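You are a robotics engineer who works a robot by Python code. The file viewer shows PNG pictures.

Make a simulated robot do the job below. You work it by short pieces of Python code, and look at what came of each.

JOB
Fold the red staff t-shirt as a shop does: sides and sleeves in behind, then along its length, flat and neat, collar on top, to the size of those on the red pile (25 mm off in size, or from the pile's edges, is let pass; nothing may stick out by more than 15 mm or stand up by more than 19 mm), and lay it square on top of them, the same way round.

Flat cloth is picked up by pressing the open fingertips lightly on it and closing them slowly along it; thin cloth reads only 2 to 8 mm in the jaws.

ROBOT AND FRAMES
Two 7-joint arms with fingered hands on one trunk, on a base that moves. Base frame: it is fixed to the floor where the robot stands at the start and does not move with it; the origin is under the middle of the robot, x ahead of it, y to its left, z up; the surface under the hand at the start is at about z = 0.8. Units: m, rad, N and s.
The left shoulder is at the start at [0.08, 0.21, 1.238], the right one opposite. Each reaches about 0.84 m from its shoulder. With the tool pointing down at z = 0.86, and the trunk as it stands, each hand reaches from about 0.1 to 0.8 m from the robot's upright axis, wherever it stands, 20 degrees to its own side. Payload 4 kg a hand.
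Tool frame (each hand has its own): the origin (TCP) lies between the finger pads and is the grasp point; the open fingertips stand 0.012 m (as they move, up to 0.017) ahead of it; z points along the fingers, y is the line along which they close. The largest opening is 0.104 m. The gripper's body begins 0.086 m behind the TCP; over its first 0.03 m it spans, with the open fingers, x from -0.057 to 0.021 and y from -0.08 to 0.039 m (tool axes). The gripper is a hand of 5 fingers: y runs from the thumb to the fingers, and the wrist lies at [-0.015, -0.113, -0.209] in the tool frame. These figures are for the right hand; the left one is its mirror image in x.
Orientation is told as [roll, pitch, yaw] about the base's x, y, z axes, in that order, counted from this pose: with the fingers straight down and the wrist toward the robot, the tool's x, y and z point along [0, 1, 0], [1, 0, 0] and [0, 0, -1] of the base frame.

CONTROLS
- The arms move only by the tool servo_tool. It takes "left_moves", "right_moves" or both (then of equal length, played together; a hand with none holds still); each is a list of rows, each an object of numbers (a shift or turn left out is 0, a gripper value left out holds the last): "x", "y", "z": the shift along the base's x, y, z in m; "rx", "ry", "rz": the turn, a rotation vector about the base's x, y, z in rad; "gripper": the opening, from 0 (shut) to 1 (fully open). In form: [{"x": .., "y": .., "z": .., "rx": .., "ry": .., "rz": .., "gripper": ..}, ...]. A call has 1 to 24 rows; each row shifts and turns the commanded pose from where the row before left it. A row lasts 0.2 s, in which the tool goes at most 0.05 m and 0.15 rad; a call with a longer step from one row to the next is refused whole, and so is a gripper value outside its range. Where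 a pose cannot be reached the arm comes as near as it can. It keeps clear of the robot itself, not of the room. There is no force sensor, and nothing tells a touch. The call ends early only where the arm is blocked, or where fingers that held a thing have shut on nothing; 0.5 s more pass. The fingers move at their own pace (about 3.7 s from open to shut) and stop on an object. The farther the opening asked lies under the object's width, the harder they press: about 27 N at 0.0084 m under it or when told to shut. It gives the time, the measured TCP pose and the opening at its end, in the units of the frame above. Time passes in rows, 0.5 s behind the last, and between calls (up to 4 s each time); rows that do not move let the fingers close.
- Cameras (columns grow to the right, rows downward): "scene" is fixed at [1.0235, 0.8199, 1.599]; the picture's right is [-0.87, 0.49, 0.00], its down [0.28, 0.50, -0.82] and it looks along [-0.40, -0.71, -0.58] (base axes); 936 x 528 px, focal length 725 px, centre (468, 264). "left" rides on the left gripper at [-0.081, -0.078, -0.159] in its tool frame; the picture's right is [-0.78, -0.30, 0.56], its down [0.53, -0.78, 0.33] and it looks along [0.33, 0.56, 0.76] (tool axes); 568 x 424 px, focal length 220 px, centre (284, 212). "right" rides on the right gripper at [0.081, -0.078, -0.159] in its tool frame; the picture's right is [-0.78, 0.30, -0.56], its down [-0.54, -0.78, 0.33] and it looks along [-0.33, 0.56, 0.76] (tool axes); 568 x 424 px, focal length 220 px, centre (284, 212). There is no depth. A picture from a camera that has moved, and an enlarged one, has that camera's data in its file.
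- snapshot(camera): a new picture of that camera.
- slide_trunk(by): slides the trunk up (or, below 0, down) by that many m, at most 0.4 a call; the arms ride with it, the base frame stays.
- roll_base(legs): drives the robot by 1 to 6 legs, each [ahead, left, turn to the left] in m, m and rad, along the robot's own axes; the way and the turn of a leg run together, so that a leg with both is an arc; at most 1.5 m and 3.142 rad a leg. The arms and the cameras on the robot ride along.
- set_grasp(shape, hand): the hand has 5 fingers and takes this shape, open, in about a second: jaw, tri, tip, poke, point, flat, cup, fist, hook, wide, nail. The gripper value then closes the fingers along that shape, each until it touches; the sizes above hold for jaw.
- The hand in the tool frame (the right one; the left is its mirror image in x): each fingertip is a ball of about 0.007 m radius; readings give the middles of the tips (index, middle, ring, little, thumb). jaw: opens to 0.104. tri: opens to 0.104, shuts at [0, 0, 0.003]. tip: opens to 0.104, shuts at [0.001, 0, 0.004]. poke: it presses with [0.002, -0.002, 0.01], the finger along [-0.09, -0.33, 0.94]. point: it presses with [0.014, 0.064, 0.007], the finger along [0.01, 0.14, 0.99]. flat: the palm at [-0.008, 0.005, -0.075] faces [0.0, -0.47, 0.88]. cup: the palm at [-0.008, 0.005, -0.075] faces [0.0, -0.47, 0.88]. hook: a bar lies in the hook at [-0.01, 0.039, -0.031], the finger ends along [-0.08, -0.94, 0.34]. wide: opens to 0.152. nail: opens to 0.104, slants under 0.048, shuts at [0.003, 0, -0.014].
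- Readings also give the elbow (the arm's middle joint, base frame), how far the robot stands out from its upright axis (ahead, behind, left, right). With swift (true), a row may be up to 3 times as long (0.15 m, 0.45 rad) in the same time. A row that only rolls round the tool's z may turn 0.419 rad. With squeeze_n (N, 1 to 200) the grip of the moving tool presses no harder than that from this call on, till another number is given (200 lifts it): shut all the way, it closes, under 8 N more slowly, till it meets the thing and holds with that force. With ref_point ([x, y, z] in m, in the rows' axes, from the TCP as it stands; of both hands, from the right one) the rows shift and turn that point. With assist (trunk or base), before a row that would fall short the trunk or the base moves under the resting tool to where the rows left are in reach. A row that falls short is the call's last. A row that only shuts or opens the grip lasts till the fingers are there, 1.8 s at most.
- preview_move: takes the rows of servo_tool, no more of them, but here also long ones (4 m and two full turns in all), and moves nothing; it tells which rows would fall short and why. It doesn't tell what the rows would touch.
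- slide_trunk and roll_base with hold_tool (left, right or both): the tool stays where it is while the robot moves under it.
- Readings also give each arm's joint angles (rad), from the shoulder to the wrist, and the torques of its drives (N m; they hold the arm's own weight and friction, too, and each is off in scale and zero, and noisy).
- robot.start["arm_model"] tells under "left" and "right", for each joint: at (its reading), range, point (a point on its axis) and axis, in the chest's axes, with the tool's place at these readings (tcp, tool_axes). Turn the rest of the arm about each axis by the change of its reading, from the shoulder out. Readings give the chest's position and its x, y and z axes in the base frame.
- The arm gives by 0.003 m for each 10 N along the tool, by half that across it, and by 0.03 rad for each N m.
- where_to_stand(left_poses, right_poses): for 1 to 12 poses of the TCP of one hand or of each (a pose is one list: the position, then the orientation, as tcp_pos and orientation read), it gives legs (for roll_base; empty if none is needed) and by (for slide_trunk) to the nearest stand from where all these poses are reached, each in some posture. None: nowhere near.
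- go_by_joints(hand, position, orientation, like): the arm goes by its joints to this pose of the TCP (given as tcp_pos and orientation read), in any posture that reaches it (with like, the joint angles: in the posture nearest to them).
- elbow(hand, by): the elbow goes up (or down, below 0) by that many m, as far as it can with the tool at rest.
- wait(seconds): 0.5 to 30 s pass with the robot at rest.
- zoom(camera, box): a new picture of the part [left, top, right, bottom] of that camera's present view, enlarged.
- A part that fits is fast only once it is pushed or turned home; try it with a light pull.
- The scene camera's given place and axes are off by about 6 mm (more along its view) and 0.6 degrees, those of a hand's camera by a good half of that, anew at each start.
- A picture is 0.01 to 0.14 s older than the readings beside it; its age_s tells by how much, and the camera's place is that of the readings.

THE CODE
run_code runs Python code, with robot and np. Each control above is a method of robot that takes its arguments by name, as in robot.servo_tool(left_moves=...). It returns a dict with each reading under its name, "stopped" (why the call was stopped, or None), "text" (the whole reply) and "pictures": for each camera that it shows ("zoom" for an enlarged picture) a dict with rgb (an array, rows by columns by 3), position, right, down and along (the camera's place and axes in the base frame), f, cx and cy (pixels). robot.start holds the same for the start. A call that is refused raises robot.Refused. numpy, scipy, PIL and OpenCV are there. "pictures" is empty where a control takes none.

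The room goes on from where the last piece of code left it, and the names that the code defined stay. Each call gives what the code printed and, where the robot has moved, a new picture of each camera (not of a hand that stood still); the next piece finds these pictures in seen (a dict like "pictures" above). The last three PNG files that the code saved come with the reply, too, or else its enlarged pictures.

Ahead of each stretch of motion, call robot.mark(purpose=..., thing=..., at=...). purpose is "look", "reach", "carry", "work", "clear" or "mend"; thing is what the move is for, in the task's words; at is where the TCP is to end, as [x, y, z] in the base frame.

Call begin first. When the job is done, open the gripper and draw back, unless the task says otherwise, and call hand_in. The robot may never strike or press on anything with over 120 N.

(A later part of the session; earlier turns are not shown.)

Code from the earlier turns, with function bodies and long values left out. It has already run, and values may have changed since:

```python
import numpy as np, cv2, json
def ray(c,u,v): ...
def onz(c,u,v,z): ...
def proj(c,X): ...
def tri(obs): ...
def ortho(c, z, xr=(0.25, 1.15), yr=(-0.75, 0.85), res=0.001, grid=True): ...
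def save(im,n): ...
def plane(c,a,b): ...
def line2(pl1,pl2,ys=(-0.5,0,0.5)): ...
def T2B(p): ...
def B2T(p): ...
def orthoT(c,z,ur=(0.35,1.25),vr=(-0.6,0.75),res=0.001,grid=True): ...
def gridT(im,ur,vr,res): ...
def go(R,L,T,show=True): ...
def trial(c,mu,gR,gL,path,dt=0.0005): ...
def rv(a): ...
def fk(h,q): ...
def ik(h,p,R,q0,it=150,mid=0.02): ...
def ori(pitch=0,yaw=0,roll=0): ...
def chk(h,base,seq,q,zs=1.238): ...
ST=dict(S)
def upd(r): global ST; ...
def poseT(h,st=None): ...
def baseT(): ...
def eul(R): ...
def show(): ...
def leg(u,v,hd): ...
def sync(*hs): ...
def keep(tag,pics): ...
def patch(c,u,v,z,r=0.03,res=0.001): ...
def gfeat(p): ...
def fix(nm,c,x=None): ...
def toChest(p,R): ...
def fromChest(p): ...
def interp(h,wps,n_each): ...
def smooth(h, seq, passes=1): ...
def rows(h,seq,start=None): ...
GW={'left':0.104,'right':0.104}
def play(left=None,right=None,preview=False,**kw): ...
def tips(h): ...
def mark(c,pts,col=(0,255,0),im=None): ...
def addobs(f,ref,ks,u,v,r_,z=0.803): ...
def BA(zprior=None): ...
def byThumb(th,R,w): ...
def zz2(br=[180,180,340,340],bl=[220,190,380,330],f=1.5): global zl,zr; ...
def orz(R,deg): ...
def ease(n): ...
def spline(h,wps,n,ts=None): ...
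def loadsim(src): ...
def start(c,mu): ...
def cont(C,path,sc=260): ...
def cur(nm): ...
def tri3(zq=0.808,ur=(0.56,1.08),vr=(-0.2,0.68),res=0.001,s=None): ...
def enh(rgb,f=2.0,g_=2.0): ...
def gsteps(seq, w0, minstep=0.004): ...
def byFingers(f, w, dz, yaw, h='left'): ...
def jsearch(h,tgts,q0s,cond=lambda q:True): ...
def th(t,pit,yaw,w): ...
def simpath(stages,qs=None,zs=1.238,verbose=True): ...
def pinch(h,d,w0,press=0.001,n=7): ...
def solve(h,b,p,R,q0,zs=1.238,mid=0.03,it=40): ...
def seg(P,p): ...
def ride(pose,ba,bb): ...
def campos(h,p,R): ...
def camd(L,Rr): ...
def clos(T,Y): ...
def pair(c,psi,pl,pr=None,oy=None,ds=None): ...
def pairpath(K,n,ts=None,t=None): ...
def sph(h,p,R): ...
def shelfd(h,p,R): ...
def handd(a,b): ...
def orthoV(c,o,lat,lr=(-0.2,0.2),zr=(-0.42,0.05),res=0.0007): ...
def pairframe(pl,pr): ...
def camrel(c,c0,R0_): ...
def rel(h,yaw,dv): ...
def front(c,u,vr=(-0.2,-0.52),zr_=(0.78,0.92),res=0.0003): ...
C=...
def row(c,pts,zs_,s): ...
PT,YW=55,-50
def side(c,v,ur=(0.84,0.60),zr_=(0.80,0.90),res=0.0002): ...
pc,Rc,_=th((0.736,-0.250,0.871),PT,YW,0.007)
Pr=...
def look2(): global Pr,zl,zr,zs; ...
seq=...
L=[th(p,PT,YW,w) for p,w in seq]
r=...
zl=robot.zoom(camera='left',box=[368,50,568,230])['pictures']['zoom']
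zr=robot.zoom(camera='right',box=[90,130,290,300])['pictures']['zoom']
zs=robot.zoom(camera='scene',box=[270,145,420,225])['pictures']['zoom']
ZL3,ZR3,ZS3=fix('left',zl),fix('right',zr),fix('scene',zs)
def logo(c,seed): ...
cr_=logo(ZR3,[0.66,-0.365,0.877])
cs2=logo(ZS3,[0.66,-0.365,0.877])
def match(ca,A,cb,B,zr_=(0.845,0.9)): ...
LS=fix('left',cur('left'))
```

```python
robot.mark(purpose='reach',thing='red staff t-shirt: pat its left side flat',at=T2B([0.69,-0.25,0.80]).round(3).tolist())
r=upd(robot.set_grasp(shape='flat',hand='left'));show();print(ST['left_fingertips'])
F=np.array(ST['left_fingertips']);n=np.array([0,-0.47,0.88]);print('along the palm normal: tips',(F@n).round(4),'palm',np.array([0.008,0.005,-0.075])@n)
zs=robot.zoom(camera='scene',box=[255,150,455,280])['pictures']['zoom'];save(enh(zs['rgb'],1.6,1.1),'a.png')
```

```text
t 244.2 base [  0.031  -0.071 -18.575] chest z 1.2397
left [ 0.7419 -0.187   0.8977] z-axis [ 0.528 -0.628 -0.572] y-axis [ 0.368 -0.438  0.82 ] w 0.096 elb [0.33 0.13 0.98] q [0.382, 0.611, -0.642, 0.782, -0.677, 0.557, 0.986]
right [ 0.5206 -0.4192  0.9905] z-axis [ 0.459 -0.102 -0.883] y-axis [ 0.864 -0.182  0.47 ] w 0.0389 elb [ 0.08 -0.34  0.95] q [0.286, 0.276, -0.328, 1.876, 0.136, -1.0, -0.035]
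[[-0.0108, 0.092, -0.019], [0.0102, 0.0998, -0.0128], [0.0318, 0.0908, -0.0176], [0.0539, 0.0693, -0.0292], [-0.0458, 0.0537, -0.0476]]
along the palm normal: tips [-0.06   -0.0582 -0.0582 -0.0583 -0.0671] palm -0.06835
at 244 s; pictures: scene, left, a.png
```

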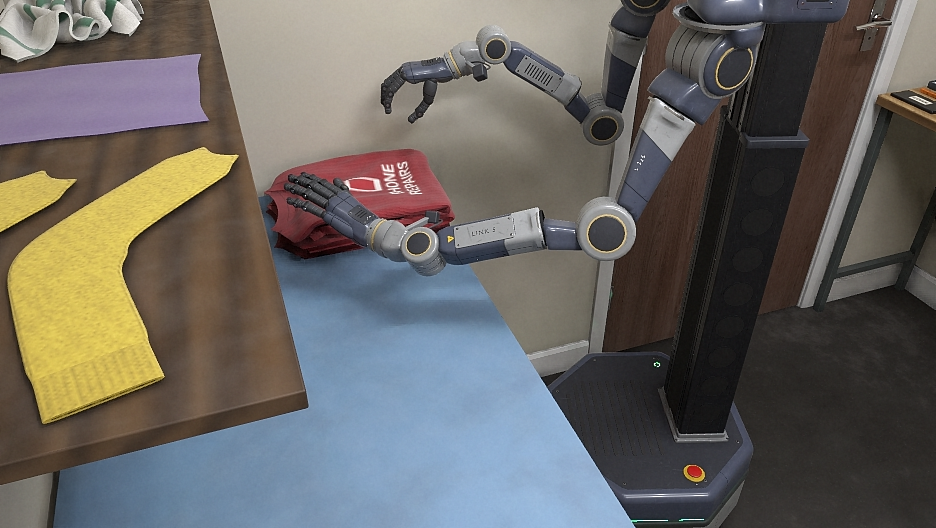

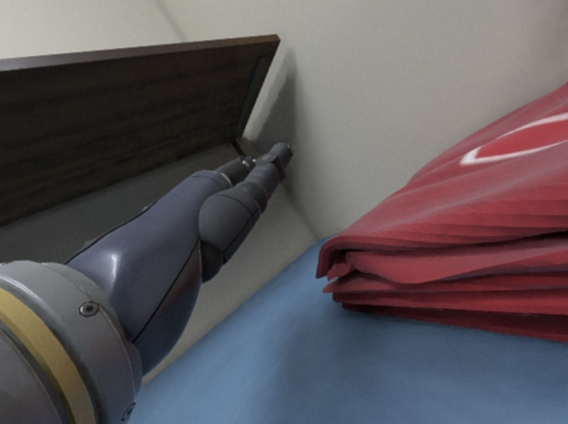

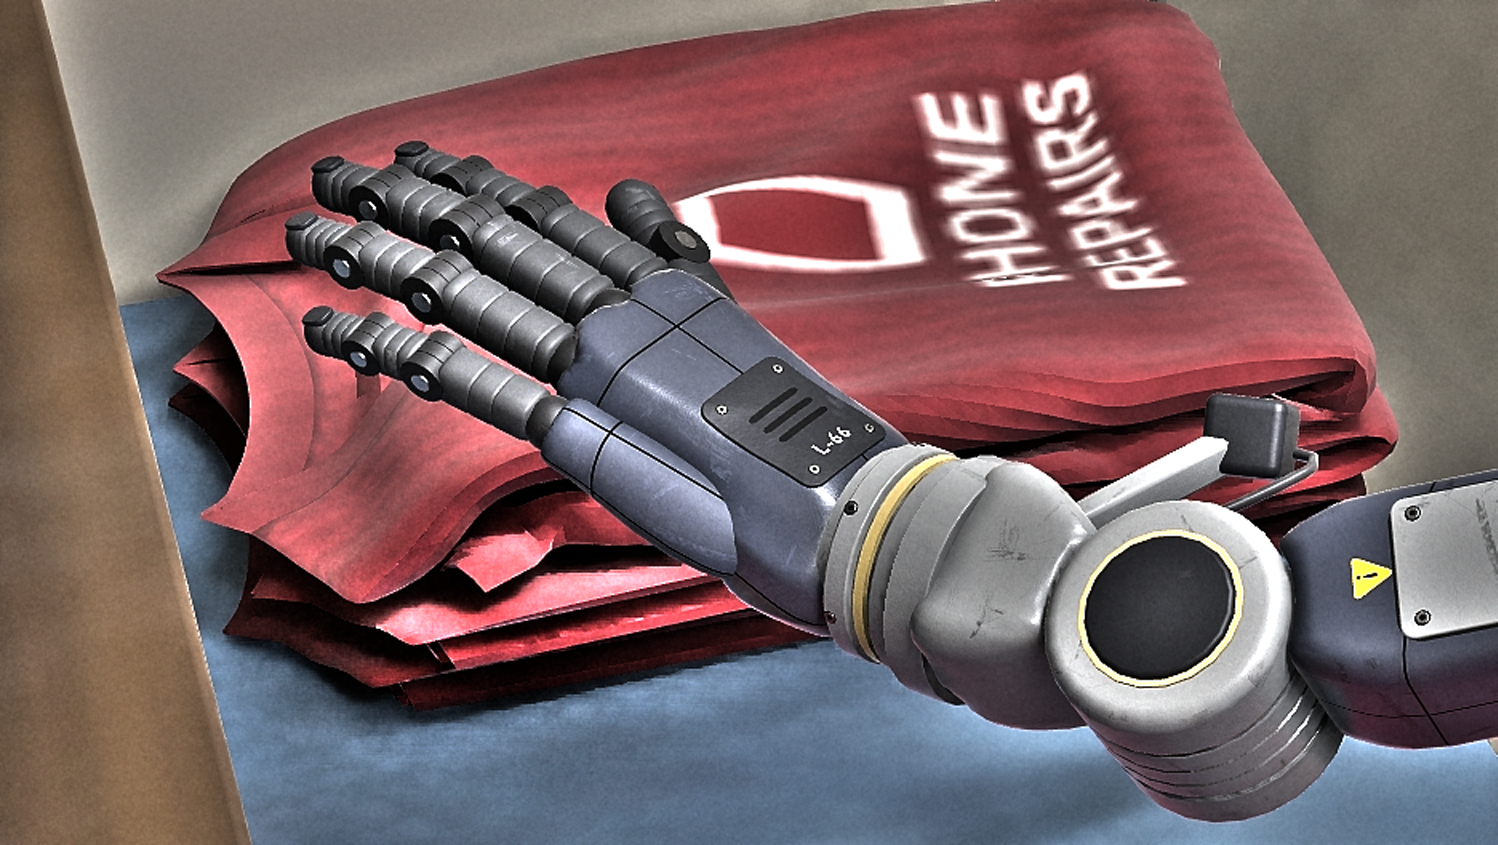

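```python
GW['left']=0.104;Rp=ori(27,-25)
L=spline('left',[((0.69,-0.215,0.872),ori(39,-35),0.104),((0.650,-0.232,0.848),Rp,0.104)],11,ts=[1,2])
L+=[(np.array([0.650,-0.232,z]),Rp,0.104) for z in (0.837,0.826,0.817,0.810,0.806,0.804,0.804,0.804)]
F=np.array(ST['left_fingertips'])
print(np.round([ (F@R.T+p)[:,2].min()-0.007 for p,R,w in L],3));print(np.round([campos('left',p,R) for p,R,w in L[::3]],3))
r=play(L,None,preview=True)
if 'fall short' not in r['text']:
    robot.mark(purpose='work',thing='red staff t-shirt: pat its left side flat',at=T2B(L[-1][0]).round(3).tolist())
    r=play(L,None);print(tips('left').round(4));look2()
```

```text
[0.959 0.956 0.949 0.943 0.935 0.927 0.92  0.913 0.907 0.902 0.898 0.887
 0.876 0.867 0.86  0.856 0.854 0.854 0.854]
[[ 0.558 -0.116  0.928]
 [ 0.526 -0.161  0.94 ]
 [ 0.501 -0.209  0.95 ]
 [ 0.489 -0.24   0.954]
 [ 0.487 -0.246  0.932]
 [ 0.487 -0.246  0.912]
 [ 0.487 -0.246  0.91 ]]
every row is in reach
left fingertips at the last pose, as now bent (base frame): [[0.659, -0.386, 0.863], [0.679, -0.374, 0.861], [0.683, -0.35, 0.861], [0.676, -0.318, 0.863], [0.601, -0.388, 0.87]]
left err mm [ 1.1  1.1 -0.2] deg 0.2 w 0.096
[[ 0.7133 -0.2739  0.8694]
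 [ 0.7336 -0.2573  0.8693]
 [ 0.7334 -0.2336  0.8696]
 [ 0.7213 -0.2027  0.8706]
 [ 0.6597 -0.2807  0.8709]]
at 249 s; pictures: scene, left, a.png, b.png, o.png
```

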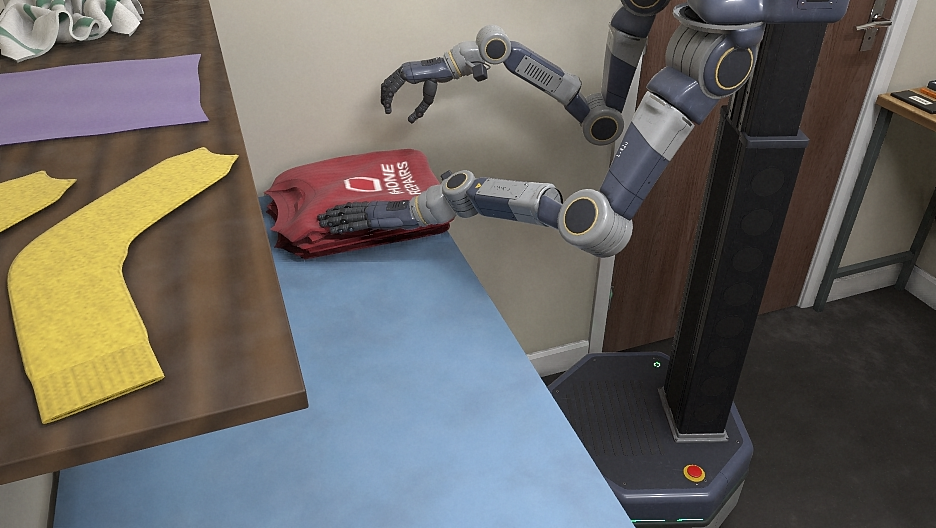

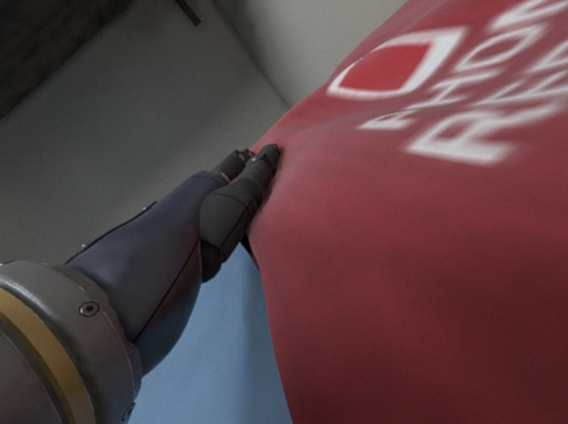

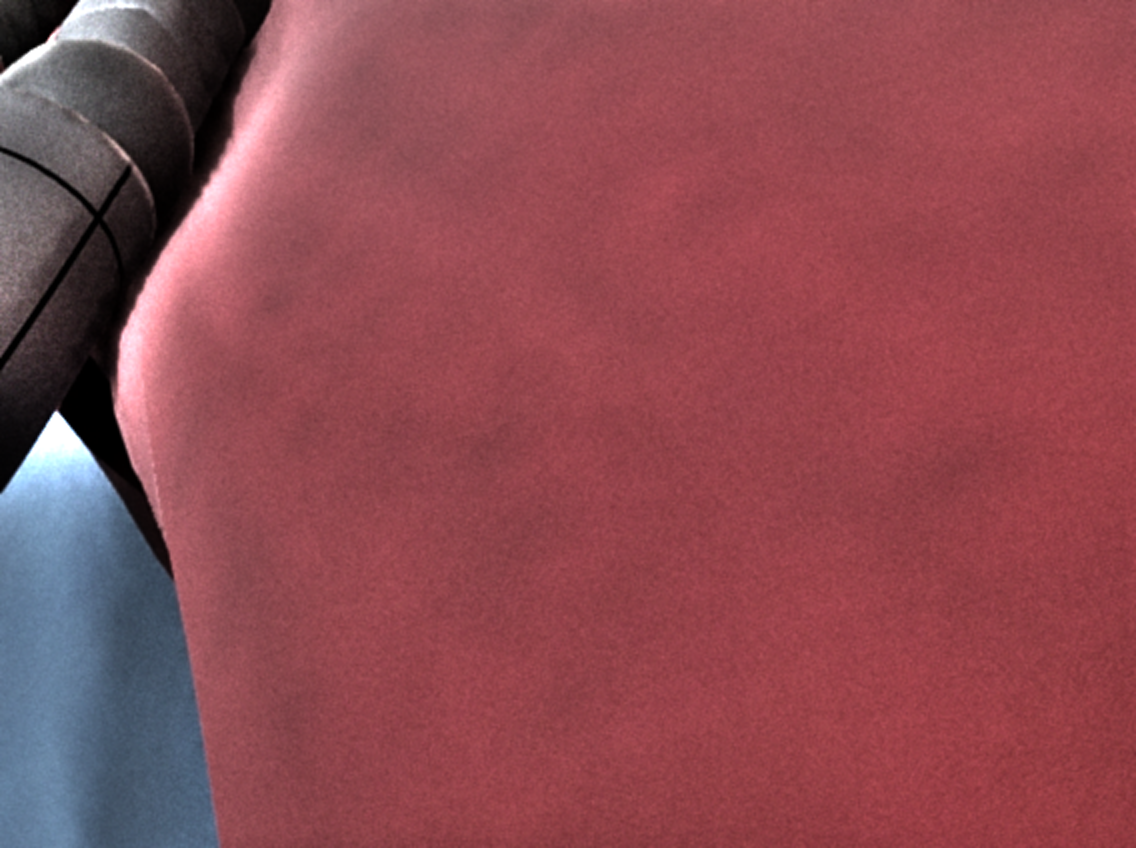

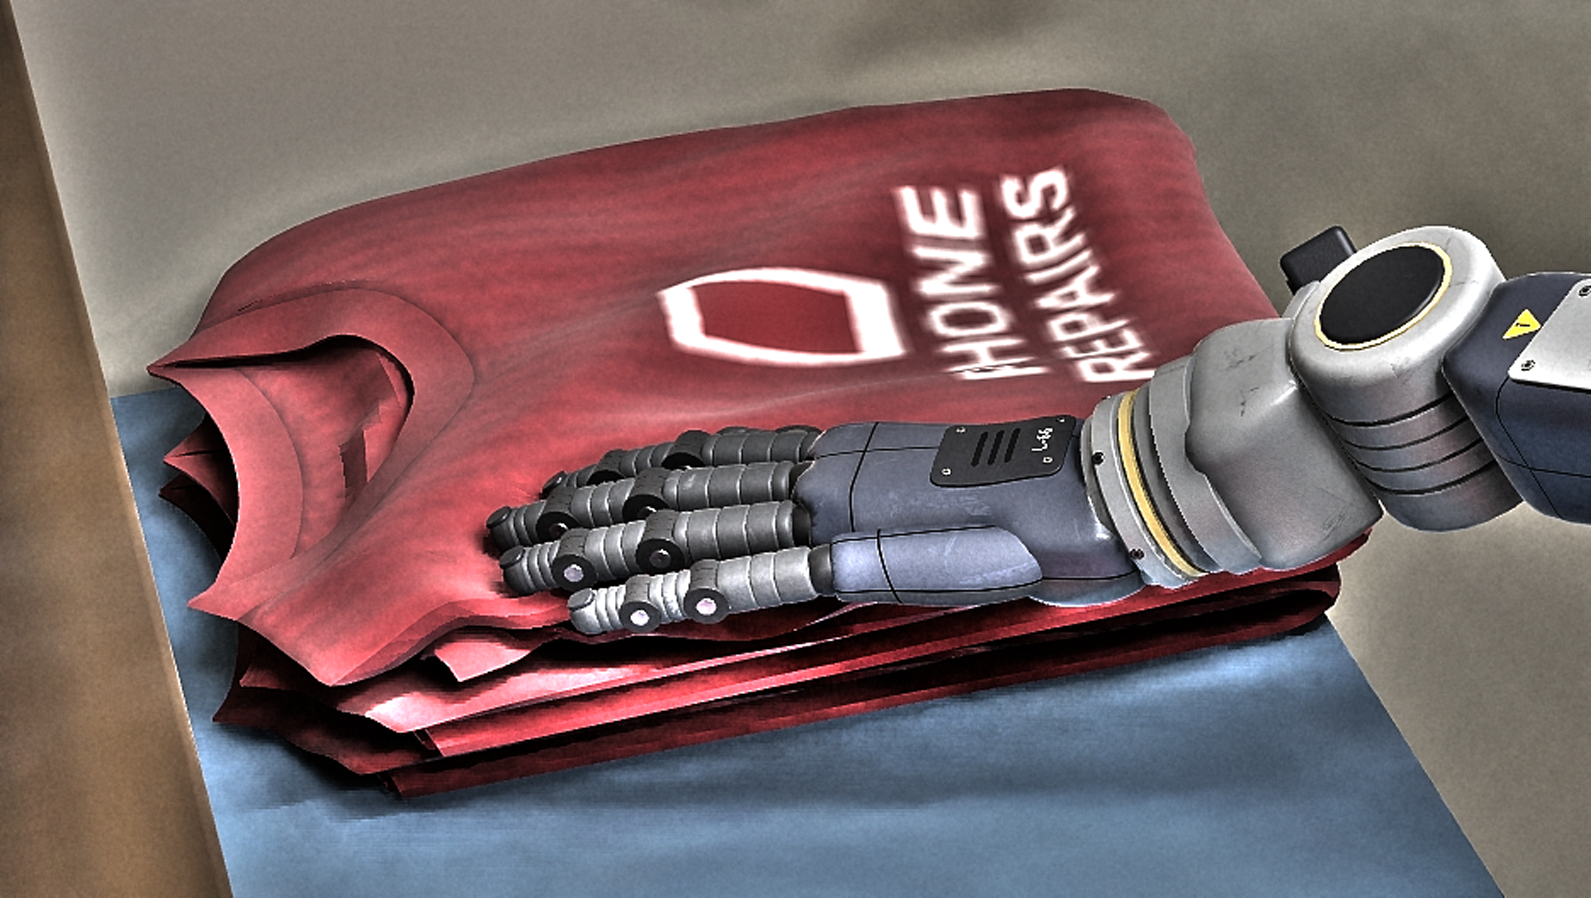

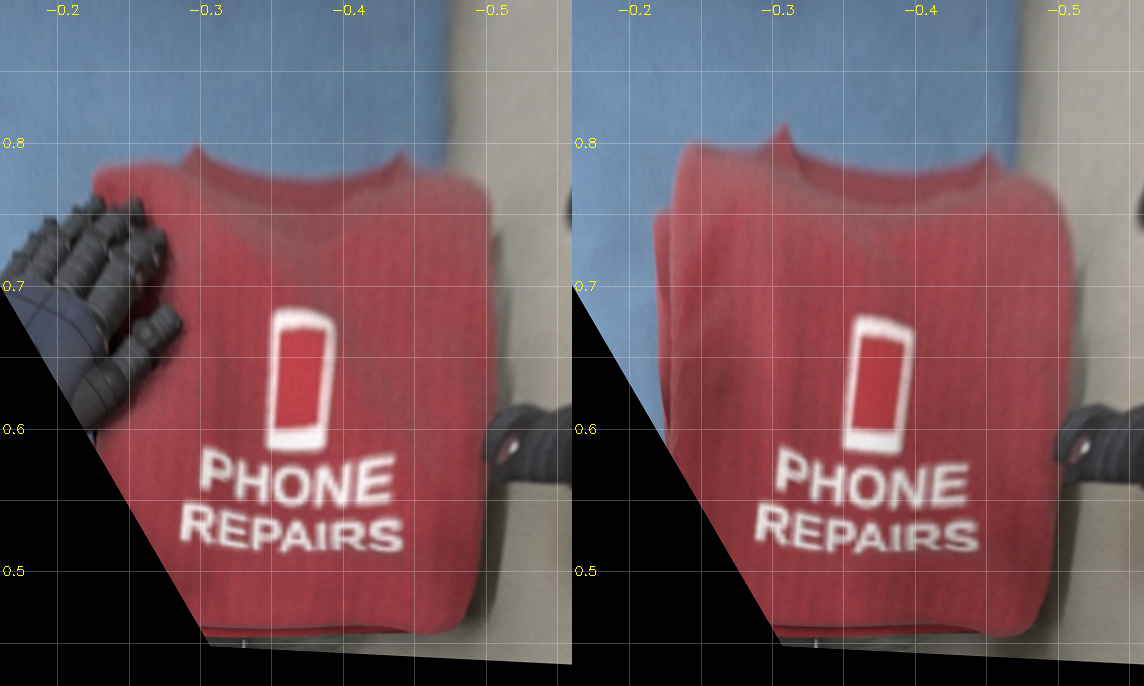

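```python
Rp2=ori(25,-25)
L=[(np.array([0.652,-0.233,z]),R,0.104) for z,R in ((0.802,ori(26,-25)),(0.800,Rp2),(0.799,Rp2),(0.799,Rp2),(0.799,Rp2),(0.799,Rp2))]
F=np.array(ST['left_fingertips']);print((F@Rp2.T+L[-1][0]).round(3),campos('left',*L[-1][:2]))
r=play(L,None);print(tips('left').round(4));look2()
```

```text
[[ 0.716 -0.277  0.862]
 [ 0.737 -0.26   0.861]
 [ 0.736 -0.237  0.862]
 [ 0.724 -0.206  0.864]
 [ 0.663 -0.284  0.865]] [ 0.49279867 -0.24813681  0.91013871]
left err mm [1.4 1.1 0.4] deg 0.4 w 0.096
[[ 0.7174 -0.2755  0.8628]
 [ 0.7367 -0.26    0.8623]
 [ 0.7373 -0.2351  0.8647]
 [ 0.7255 -0.2043  0.8644]
 [ 0.6639 -0.2823  0.8658]]
at 250 s; pictures: scene, left, a.png, b.png, o.png
```

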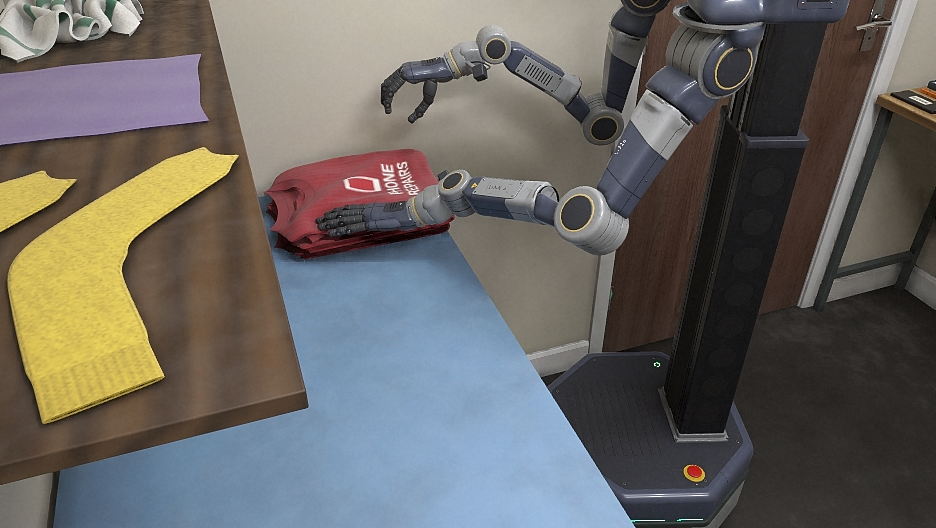

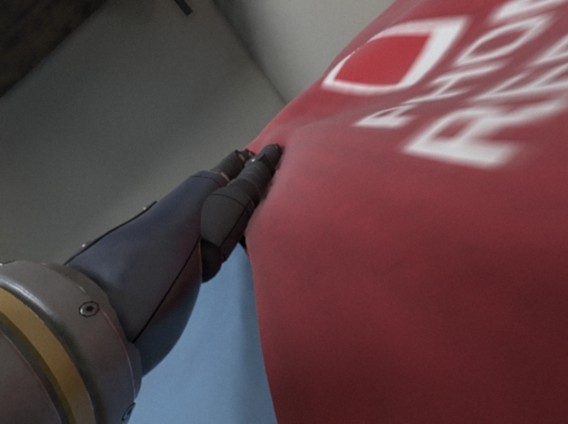

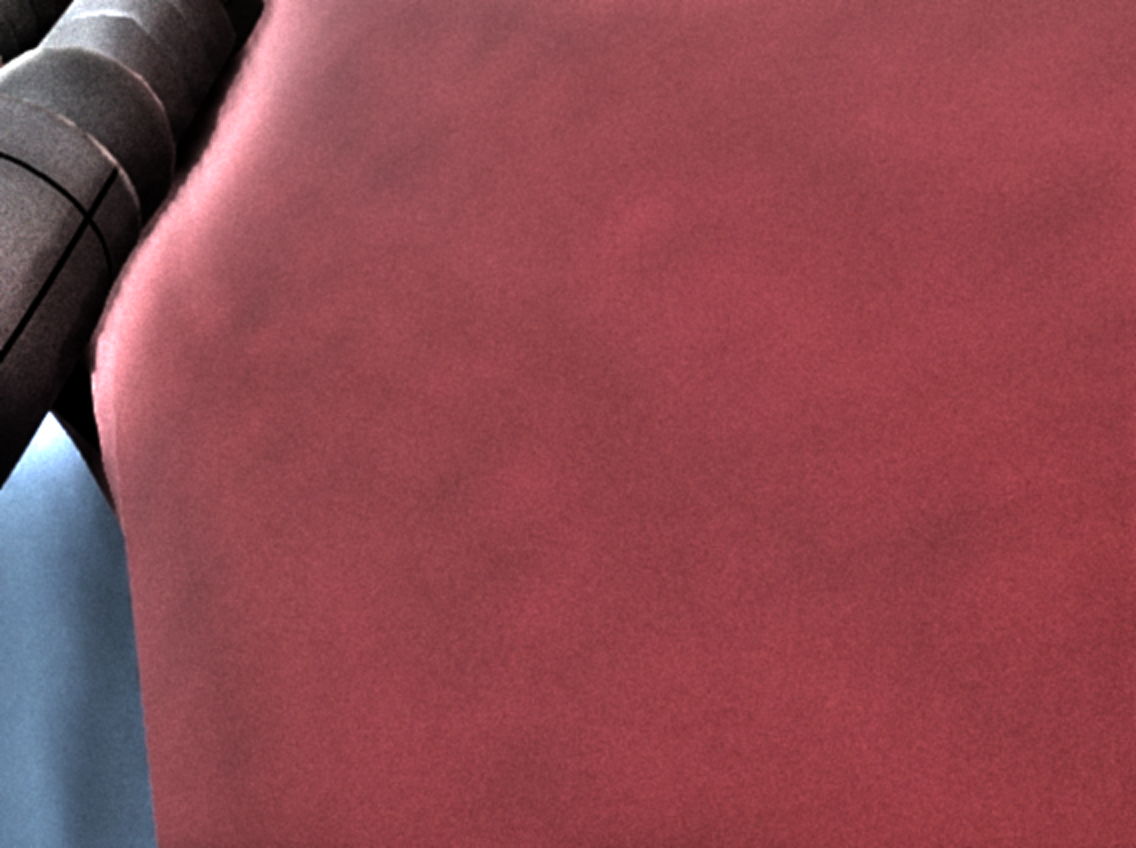

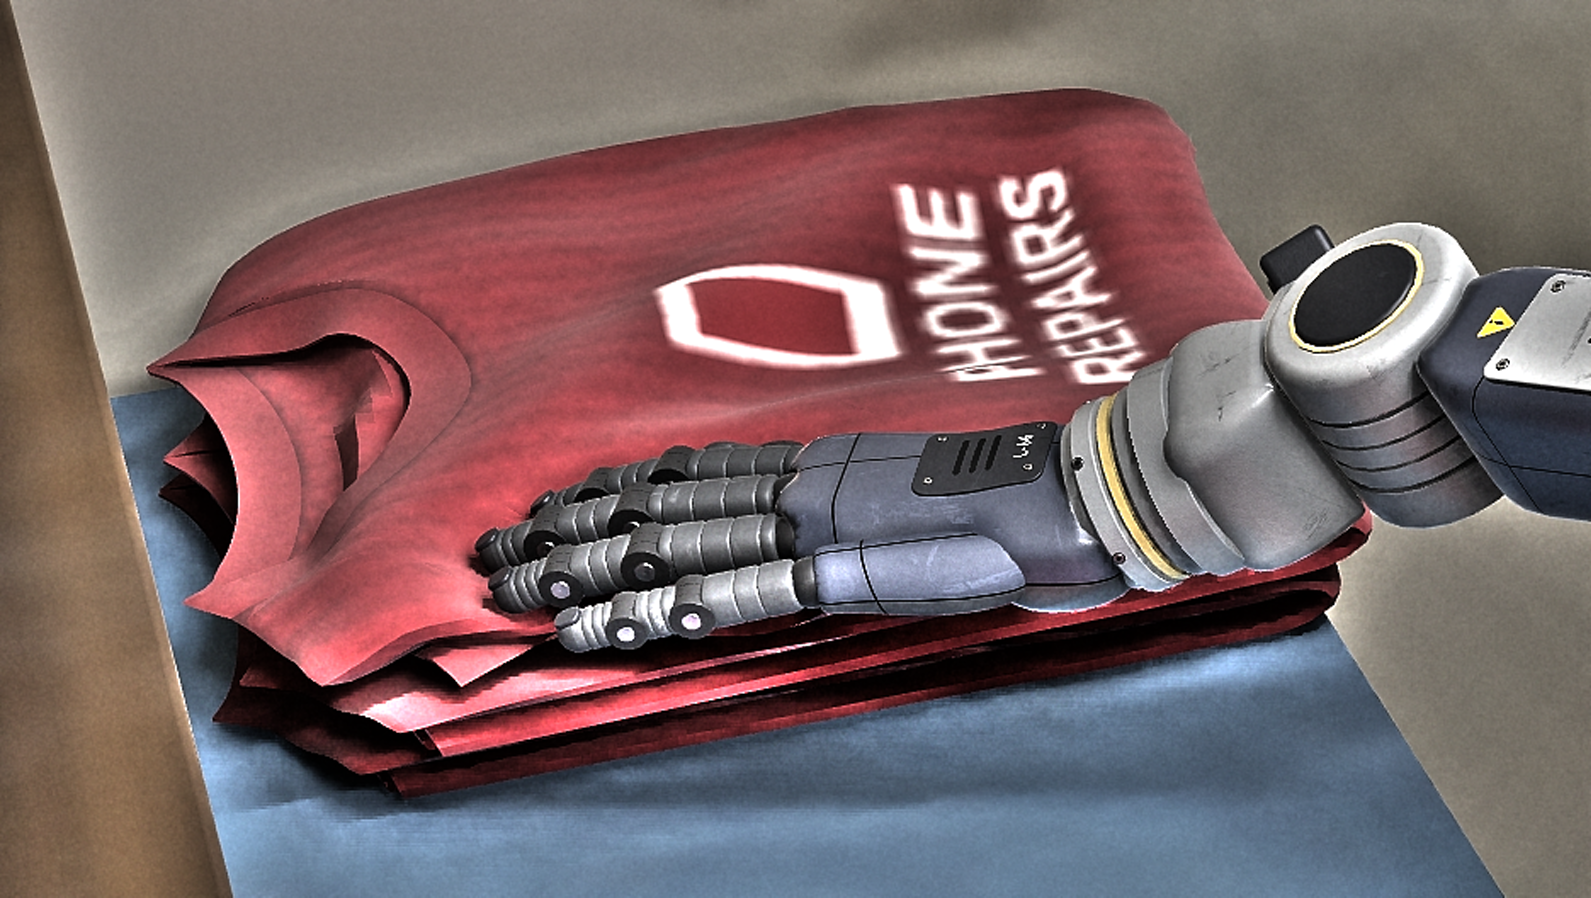

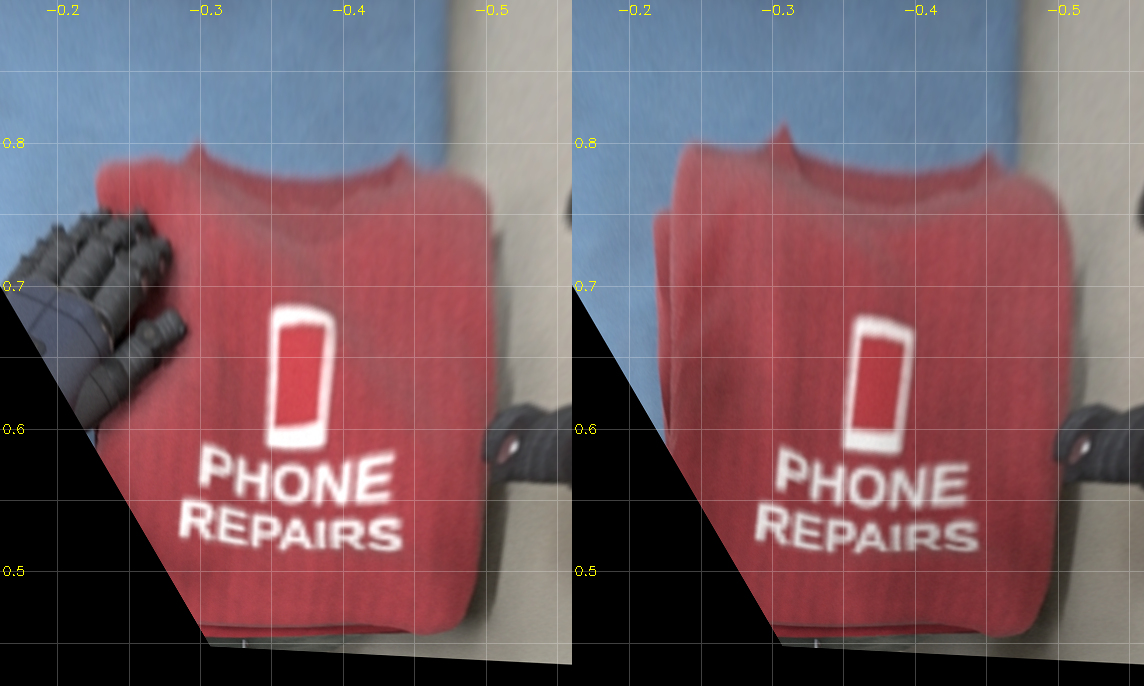

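```python
L=spline('left',[((0.650,-0.231,0.835),ori(28,-26),0.104),((0.60,-0.19,0.865),ori(42,-35),0.104),((0.535,-0.145,0.862),ori(55,-45),0.104)],18,ts=[1,2,3])
print(np.round([ (F@R.T+p)[:,2].min()-0.007 for p,R,w in L],3));print(np.round([campos('left',p,R) for p,R,w in L[2::3]],3))
print(np.round([p+R@np.array([0.015,-0.113,-0.209]) for p,R,w in L[2::3]],3))
r=play(L,None,preview=True)
if 'fall short' not in r['text']:
    robot.mark(purpose='clear',thing='red staff t-shirt on the pile',at=T2B(L[-1][0]).round(3).tolist())
    r=play(L,None);show();look2()
    zl=robot.zoom(camera='left',box=[288,100,568,310])['pictures']['zoom'];save(enh(zl['rgb'],2,1.2),'a.png')
```

```text
[0.858 0.863 0.869 0.876 0.883 0.89  0.899 0.908 0.918 0.926 0.93  0.931
 0.931 0.931 0.931 0.93  0.929 0.928]
[[ 0.491 -0.246  0.921]
 [ 0.487 -0.242  0.936]
 [ 0.457 -0.206  0.94 ]
 [ 0.411 -0.152  0.926]
 [ 0.377 -0.108  0.906]
 [ 0.354 -0.079  0.889]]
[[ 0.483 -0.136  0.95 ]
 [ 0.48  -0.132  0.964]
 [ 0.456 -0.094  0.96 ]
 [ 0.419 -0.039  0.938]
 [ 0.395  0.005  0.91 ]
 [ 0.379  0.032  0.889]]
every row is in reach
left fingertips at the last pose, as now bent (base frame): [[0.516, -0.266, 0.955], [0.541, -0.261, 0.96], [0.553, -0.242, 0.956], [0.559, -0.21, 0.945], [0.469, -0.249, 0.935]]
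left err mm [1.8 1.1 0.1] deg 0.2 w 0.096
t 254.9 base [  0.031  -0.071 -18.575] chest z 1.239
left [ 0.5368 -0.1439  0.8621] z-axis [ 0.577 -0.58  -0.575] y-axis [ 0.408 -0.405  0.818] w 0.096 elb [0.16 0.23 0.96] q [1.862, 0.377, -2.299, 1.499, 0.07, 0.36, 0.215]
right [ 0.5206 -0.4192  0.9905] z-axis [ 0.459 -0.102 -0.883] y-axis [ 0.864 -0.182  0.47 ] w 0.0389 elb [ 0.09 -0.34  0.95] q [0.286, 0.279, -0.328, 1.874, 0.136, -1.0, -0.033]
at 255 s; pictures: scene, left, b.png, o.png, a.png
```

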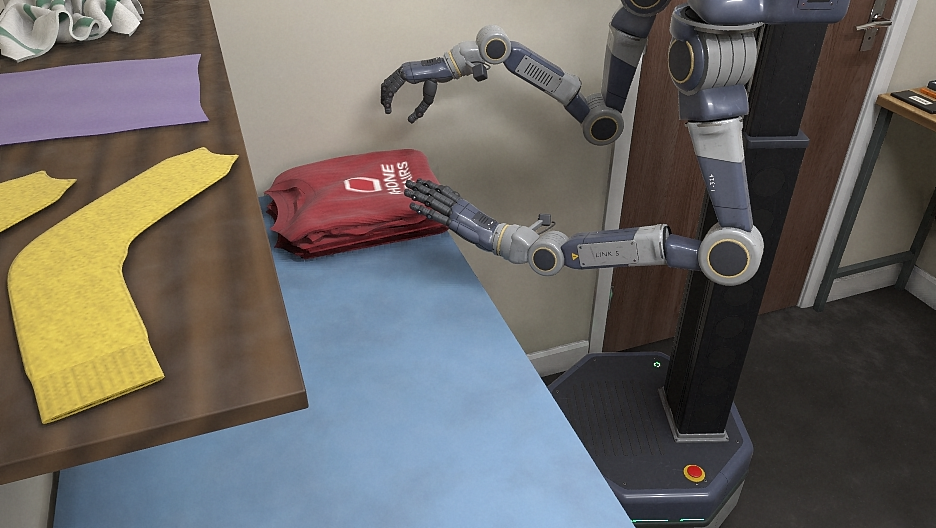

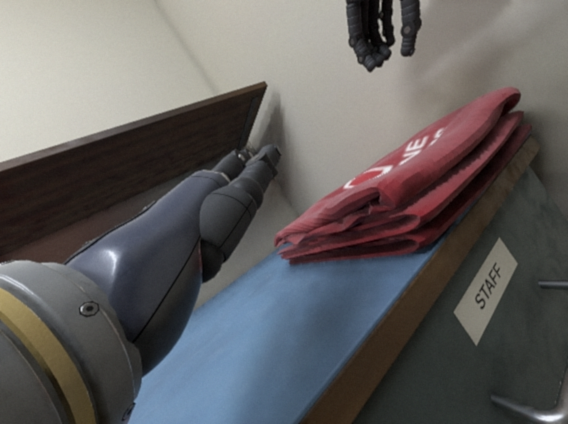

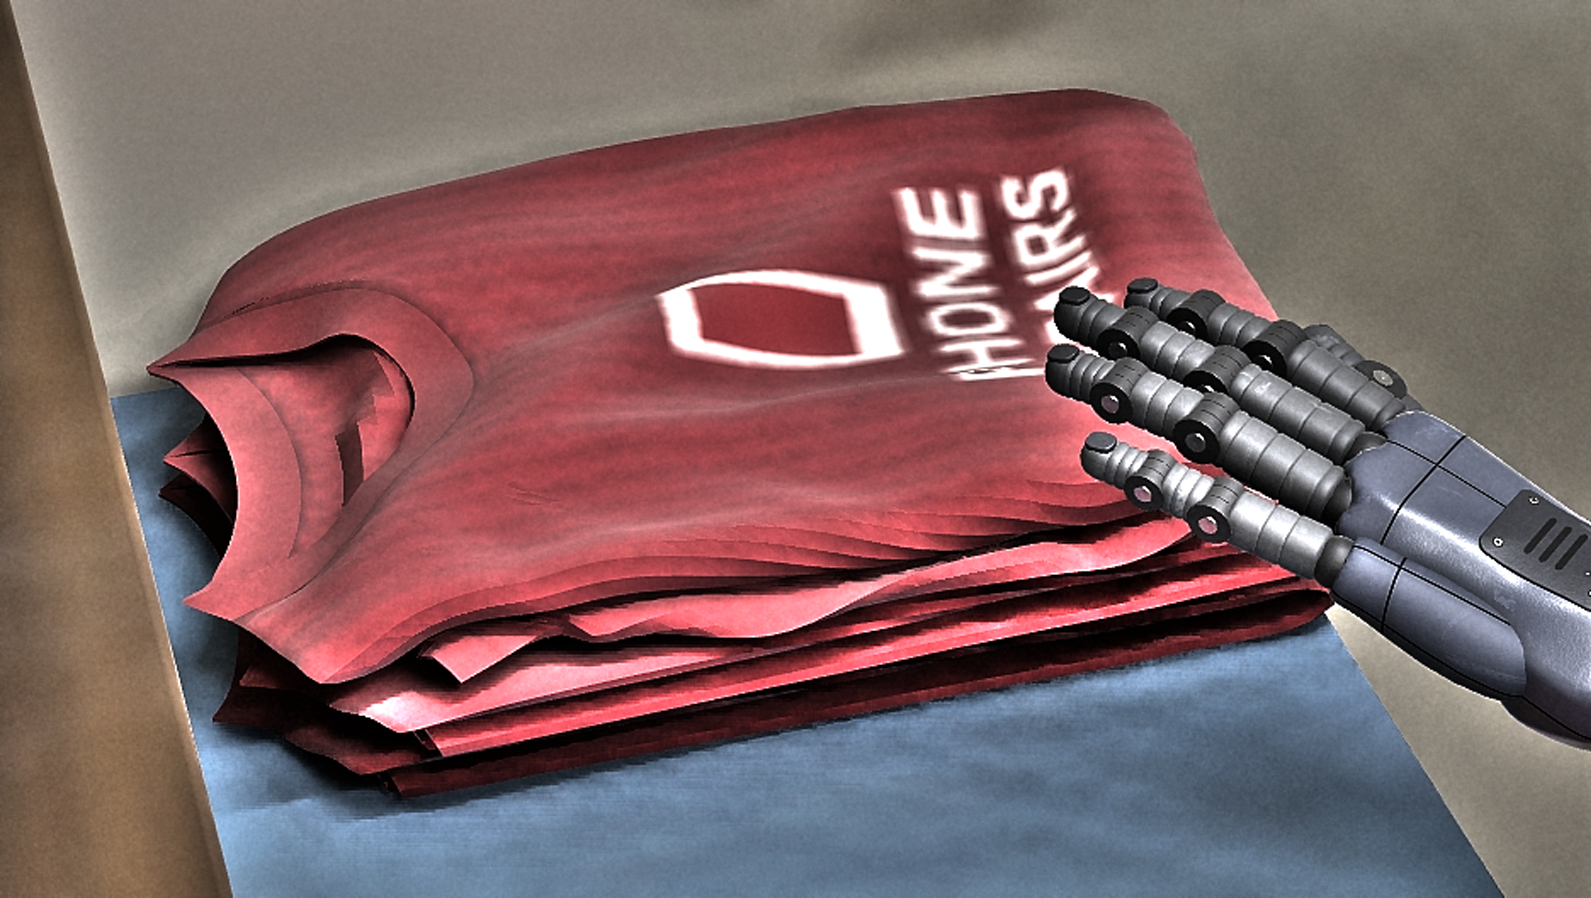

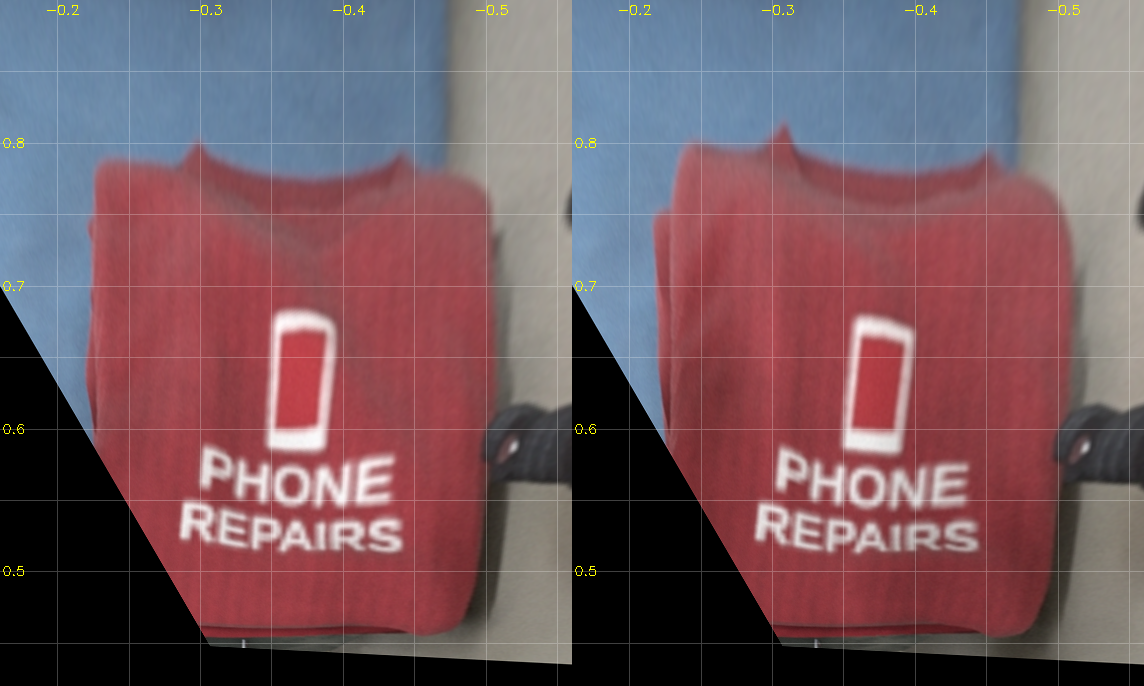

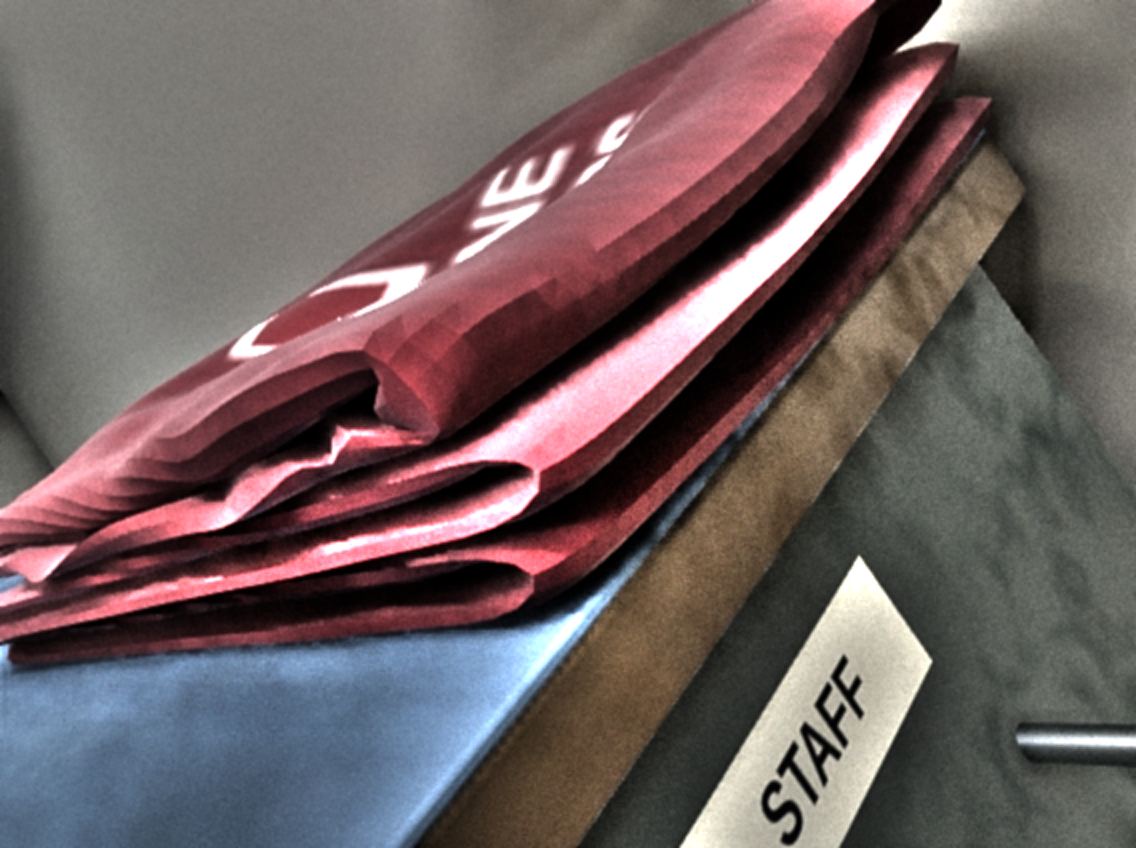

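```python
zl=robot.zoom(camera='left',box=[255,70,535,280])['pictures']['zoom'];ZL4=fix('left',zl)
def pano(c,az=(-15,-78),el=(-14,3),res=0.05,d0=0.36):
    A,E=np.meshgrid(np.radians(np.arange(az[0],az[1],-res)),np.radians(np.arange(el[1],el[0],-res)))
    o=B2T(c['position']);W=T2B(o+np.stack([np.cos(A),np.sin(A),np.tan(E)],-1));uv=proj(c,W).astype(np.float32)-0.5
    im=cv2.remap(np.ascontiguousarray(c['rgb']),uv[...,0],uv[...,1],cv2.INTER_CUBIC)
    red=(im[...,0].astype(float)>1.25*im[...,1]+6);out=[]
    for k in range(20,im.shape[1],50):
        ys=np.nonzero(np.convolve(red[:,k],np.ones(5),'same')>=4)[0]
        if len(ys)==0: continue
        a,e=A[0,k],E[ys[0],0];t=np.arange(0.05,0.8,0.002);X=o+t[:,None]*[np.cos(a),np.sin(a),np.tan(e)]
        ins=(X[:,0]>0.475)&(X[:,0]<0.78)&(X[:,1]<-0.228)&(X[:,1]>-0.49)
        if ins.any(): out.append((round(np.degrees(a)),X[ins][0].round(3).tolist(),X[ins][-1].round(3).tolist()))
    return enh(im,1,1.1),out
im,out=pano(ZL4);save(cv2.resize(im,None,fx=1.3,fy=2.0),'a.png');print(B2T(ZL4['position']))
for o in out: print(o)
save(side(ZL4,-0.226,(0.84,0.44),res=0.0003),'b.png')
```

```text
[ 0.35652208 -0.07967475  0.88960089]
(-21, [0.743, -0.228, 0.87], [0.779, -0.242, 0.869])
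(-24, [0.698, -0.228, 0.872], [0.778, -0.263, 0.868])
(-26, [0.662, -0.229, 0.875], [0.779, -0.286, 0.869])
(-29, [0.631, -0.229, 0.877], [0.778, -0.309, 0.87])
(-31, [0.603, -0.228, 0.879], [0.78, -0.334, 0.872])
(-34, [0.582, -0.229, 0.881], [0.778, -0.359, 0.874])
(-36, [0.562, -0.229, 0.883], [0.779, -0.386, 0.875])
(-39, [0.544, -0.229, 0.882], [0.779, -0.416, 0.874])
(-41, [0.529, -0.229, 0.882], [0.779, -0.447, 0.872])
(-44, [0.513, -0.228, 0.881], [0.779, -0.48, 0.866])
(-46, [0.501, -0.229, 0.883], [0.752, -0.49, 0.872])
(-49, [0.489, -0.229, 0.883], [0.718, -0.489, 0.872])
(-51, [0.477, -0.229, 0.884], [0.688, -0.488, 0.875])
(-54, [0.475, -0.24, 0.884], [0.66, -0.49, 0.876])
(-56, [0.475, -0.255, 0.884], [0.633, -0.489, 0.876])
(-59, [0.476, -0.274, 0.884], [0.607, -0.489, 0.878])
(-61, [0.476, -0.295, 0.885], [0.583, -0.489, 0.88])
(-64, [0.475, -0.318, 0.884], [0.561, -0.49, 0.88])
(-66, [0.475, -0.346, 0.883], [0.539, -0.489, 0.879])
(-69, [0.475, -0.381, 0.88], [0.518, -0.489, 0.877])
(-71, [0.475, -0.424, 0.878], [0.497, -0.488, 0.875])
(-74, [0.475, -0.48, 0.871], [0.478, -0.488, 0.871])
at 255 s; pictures: a.png, b.png
```

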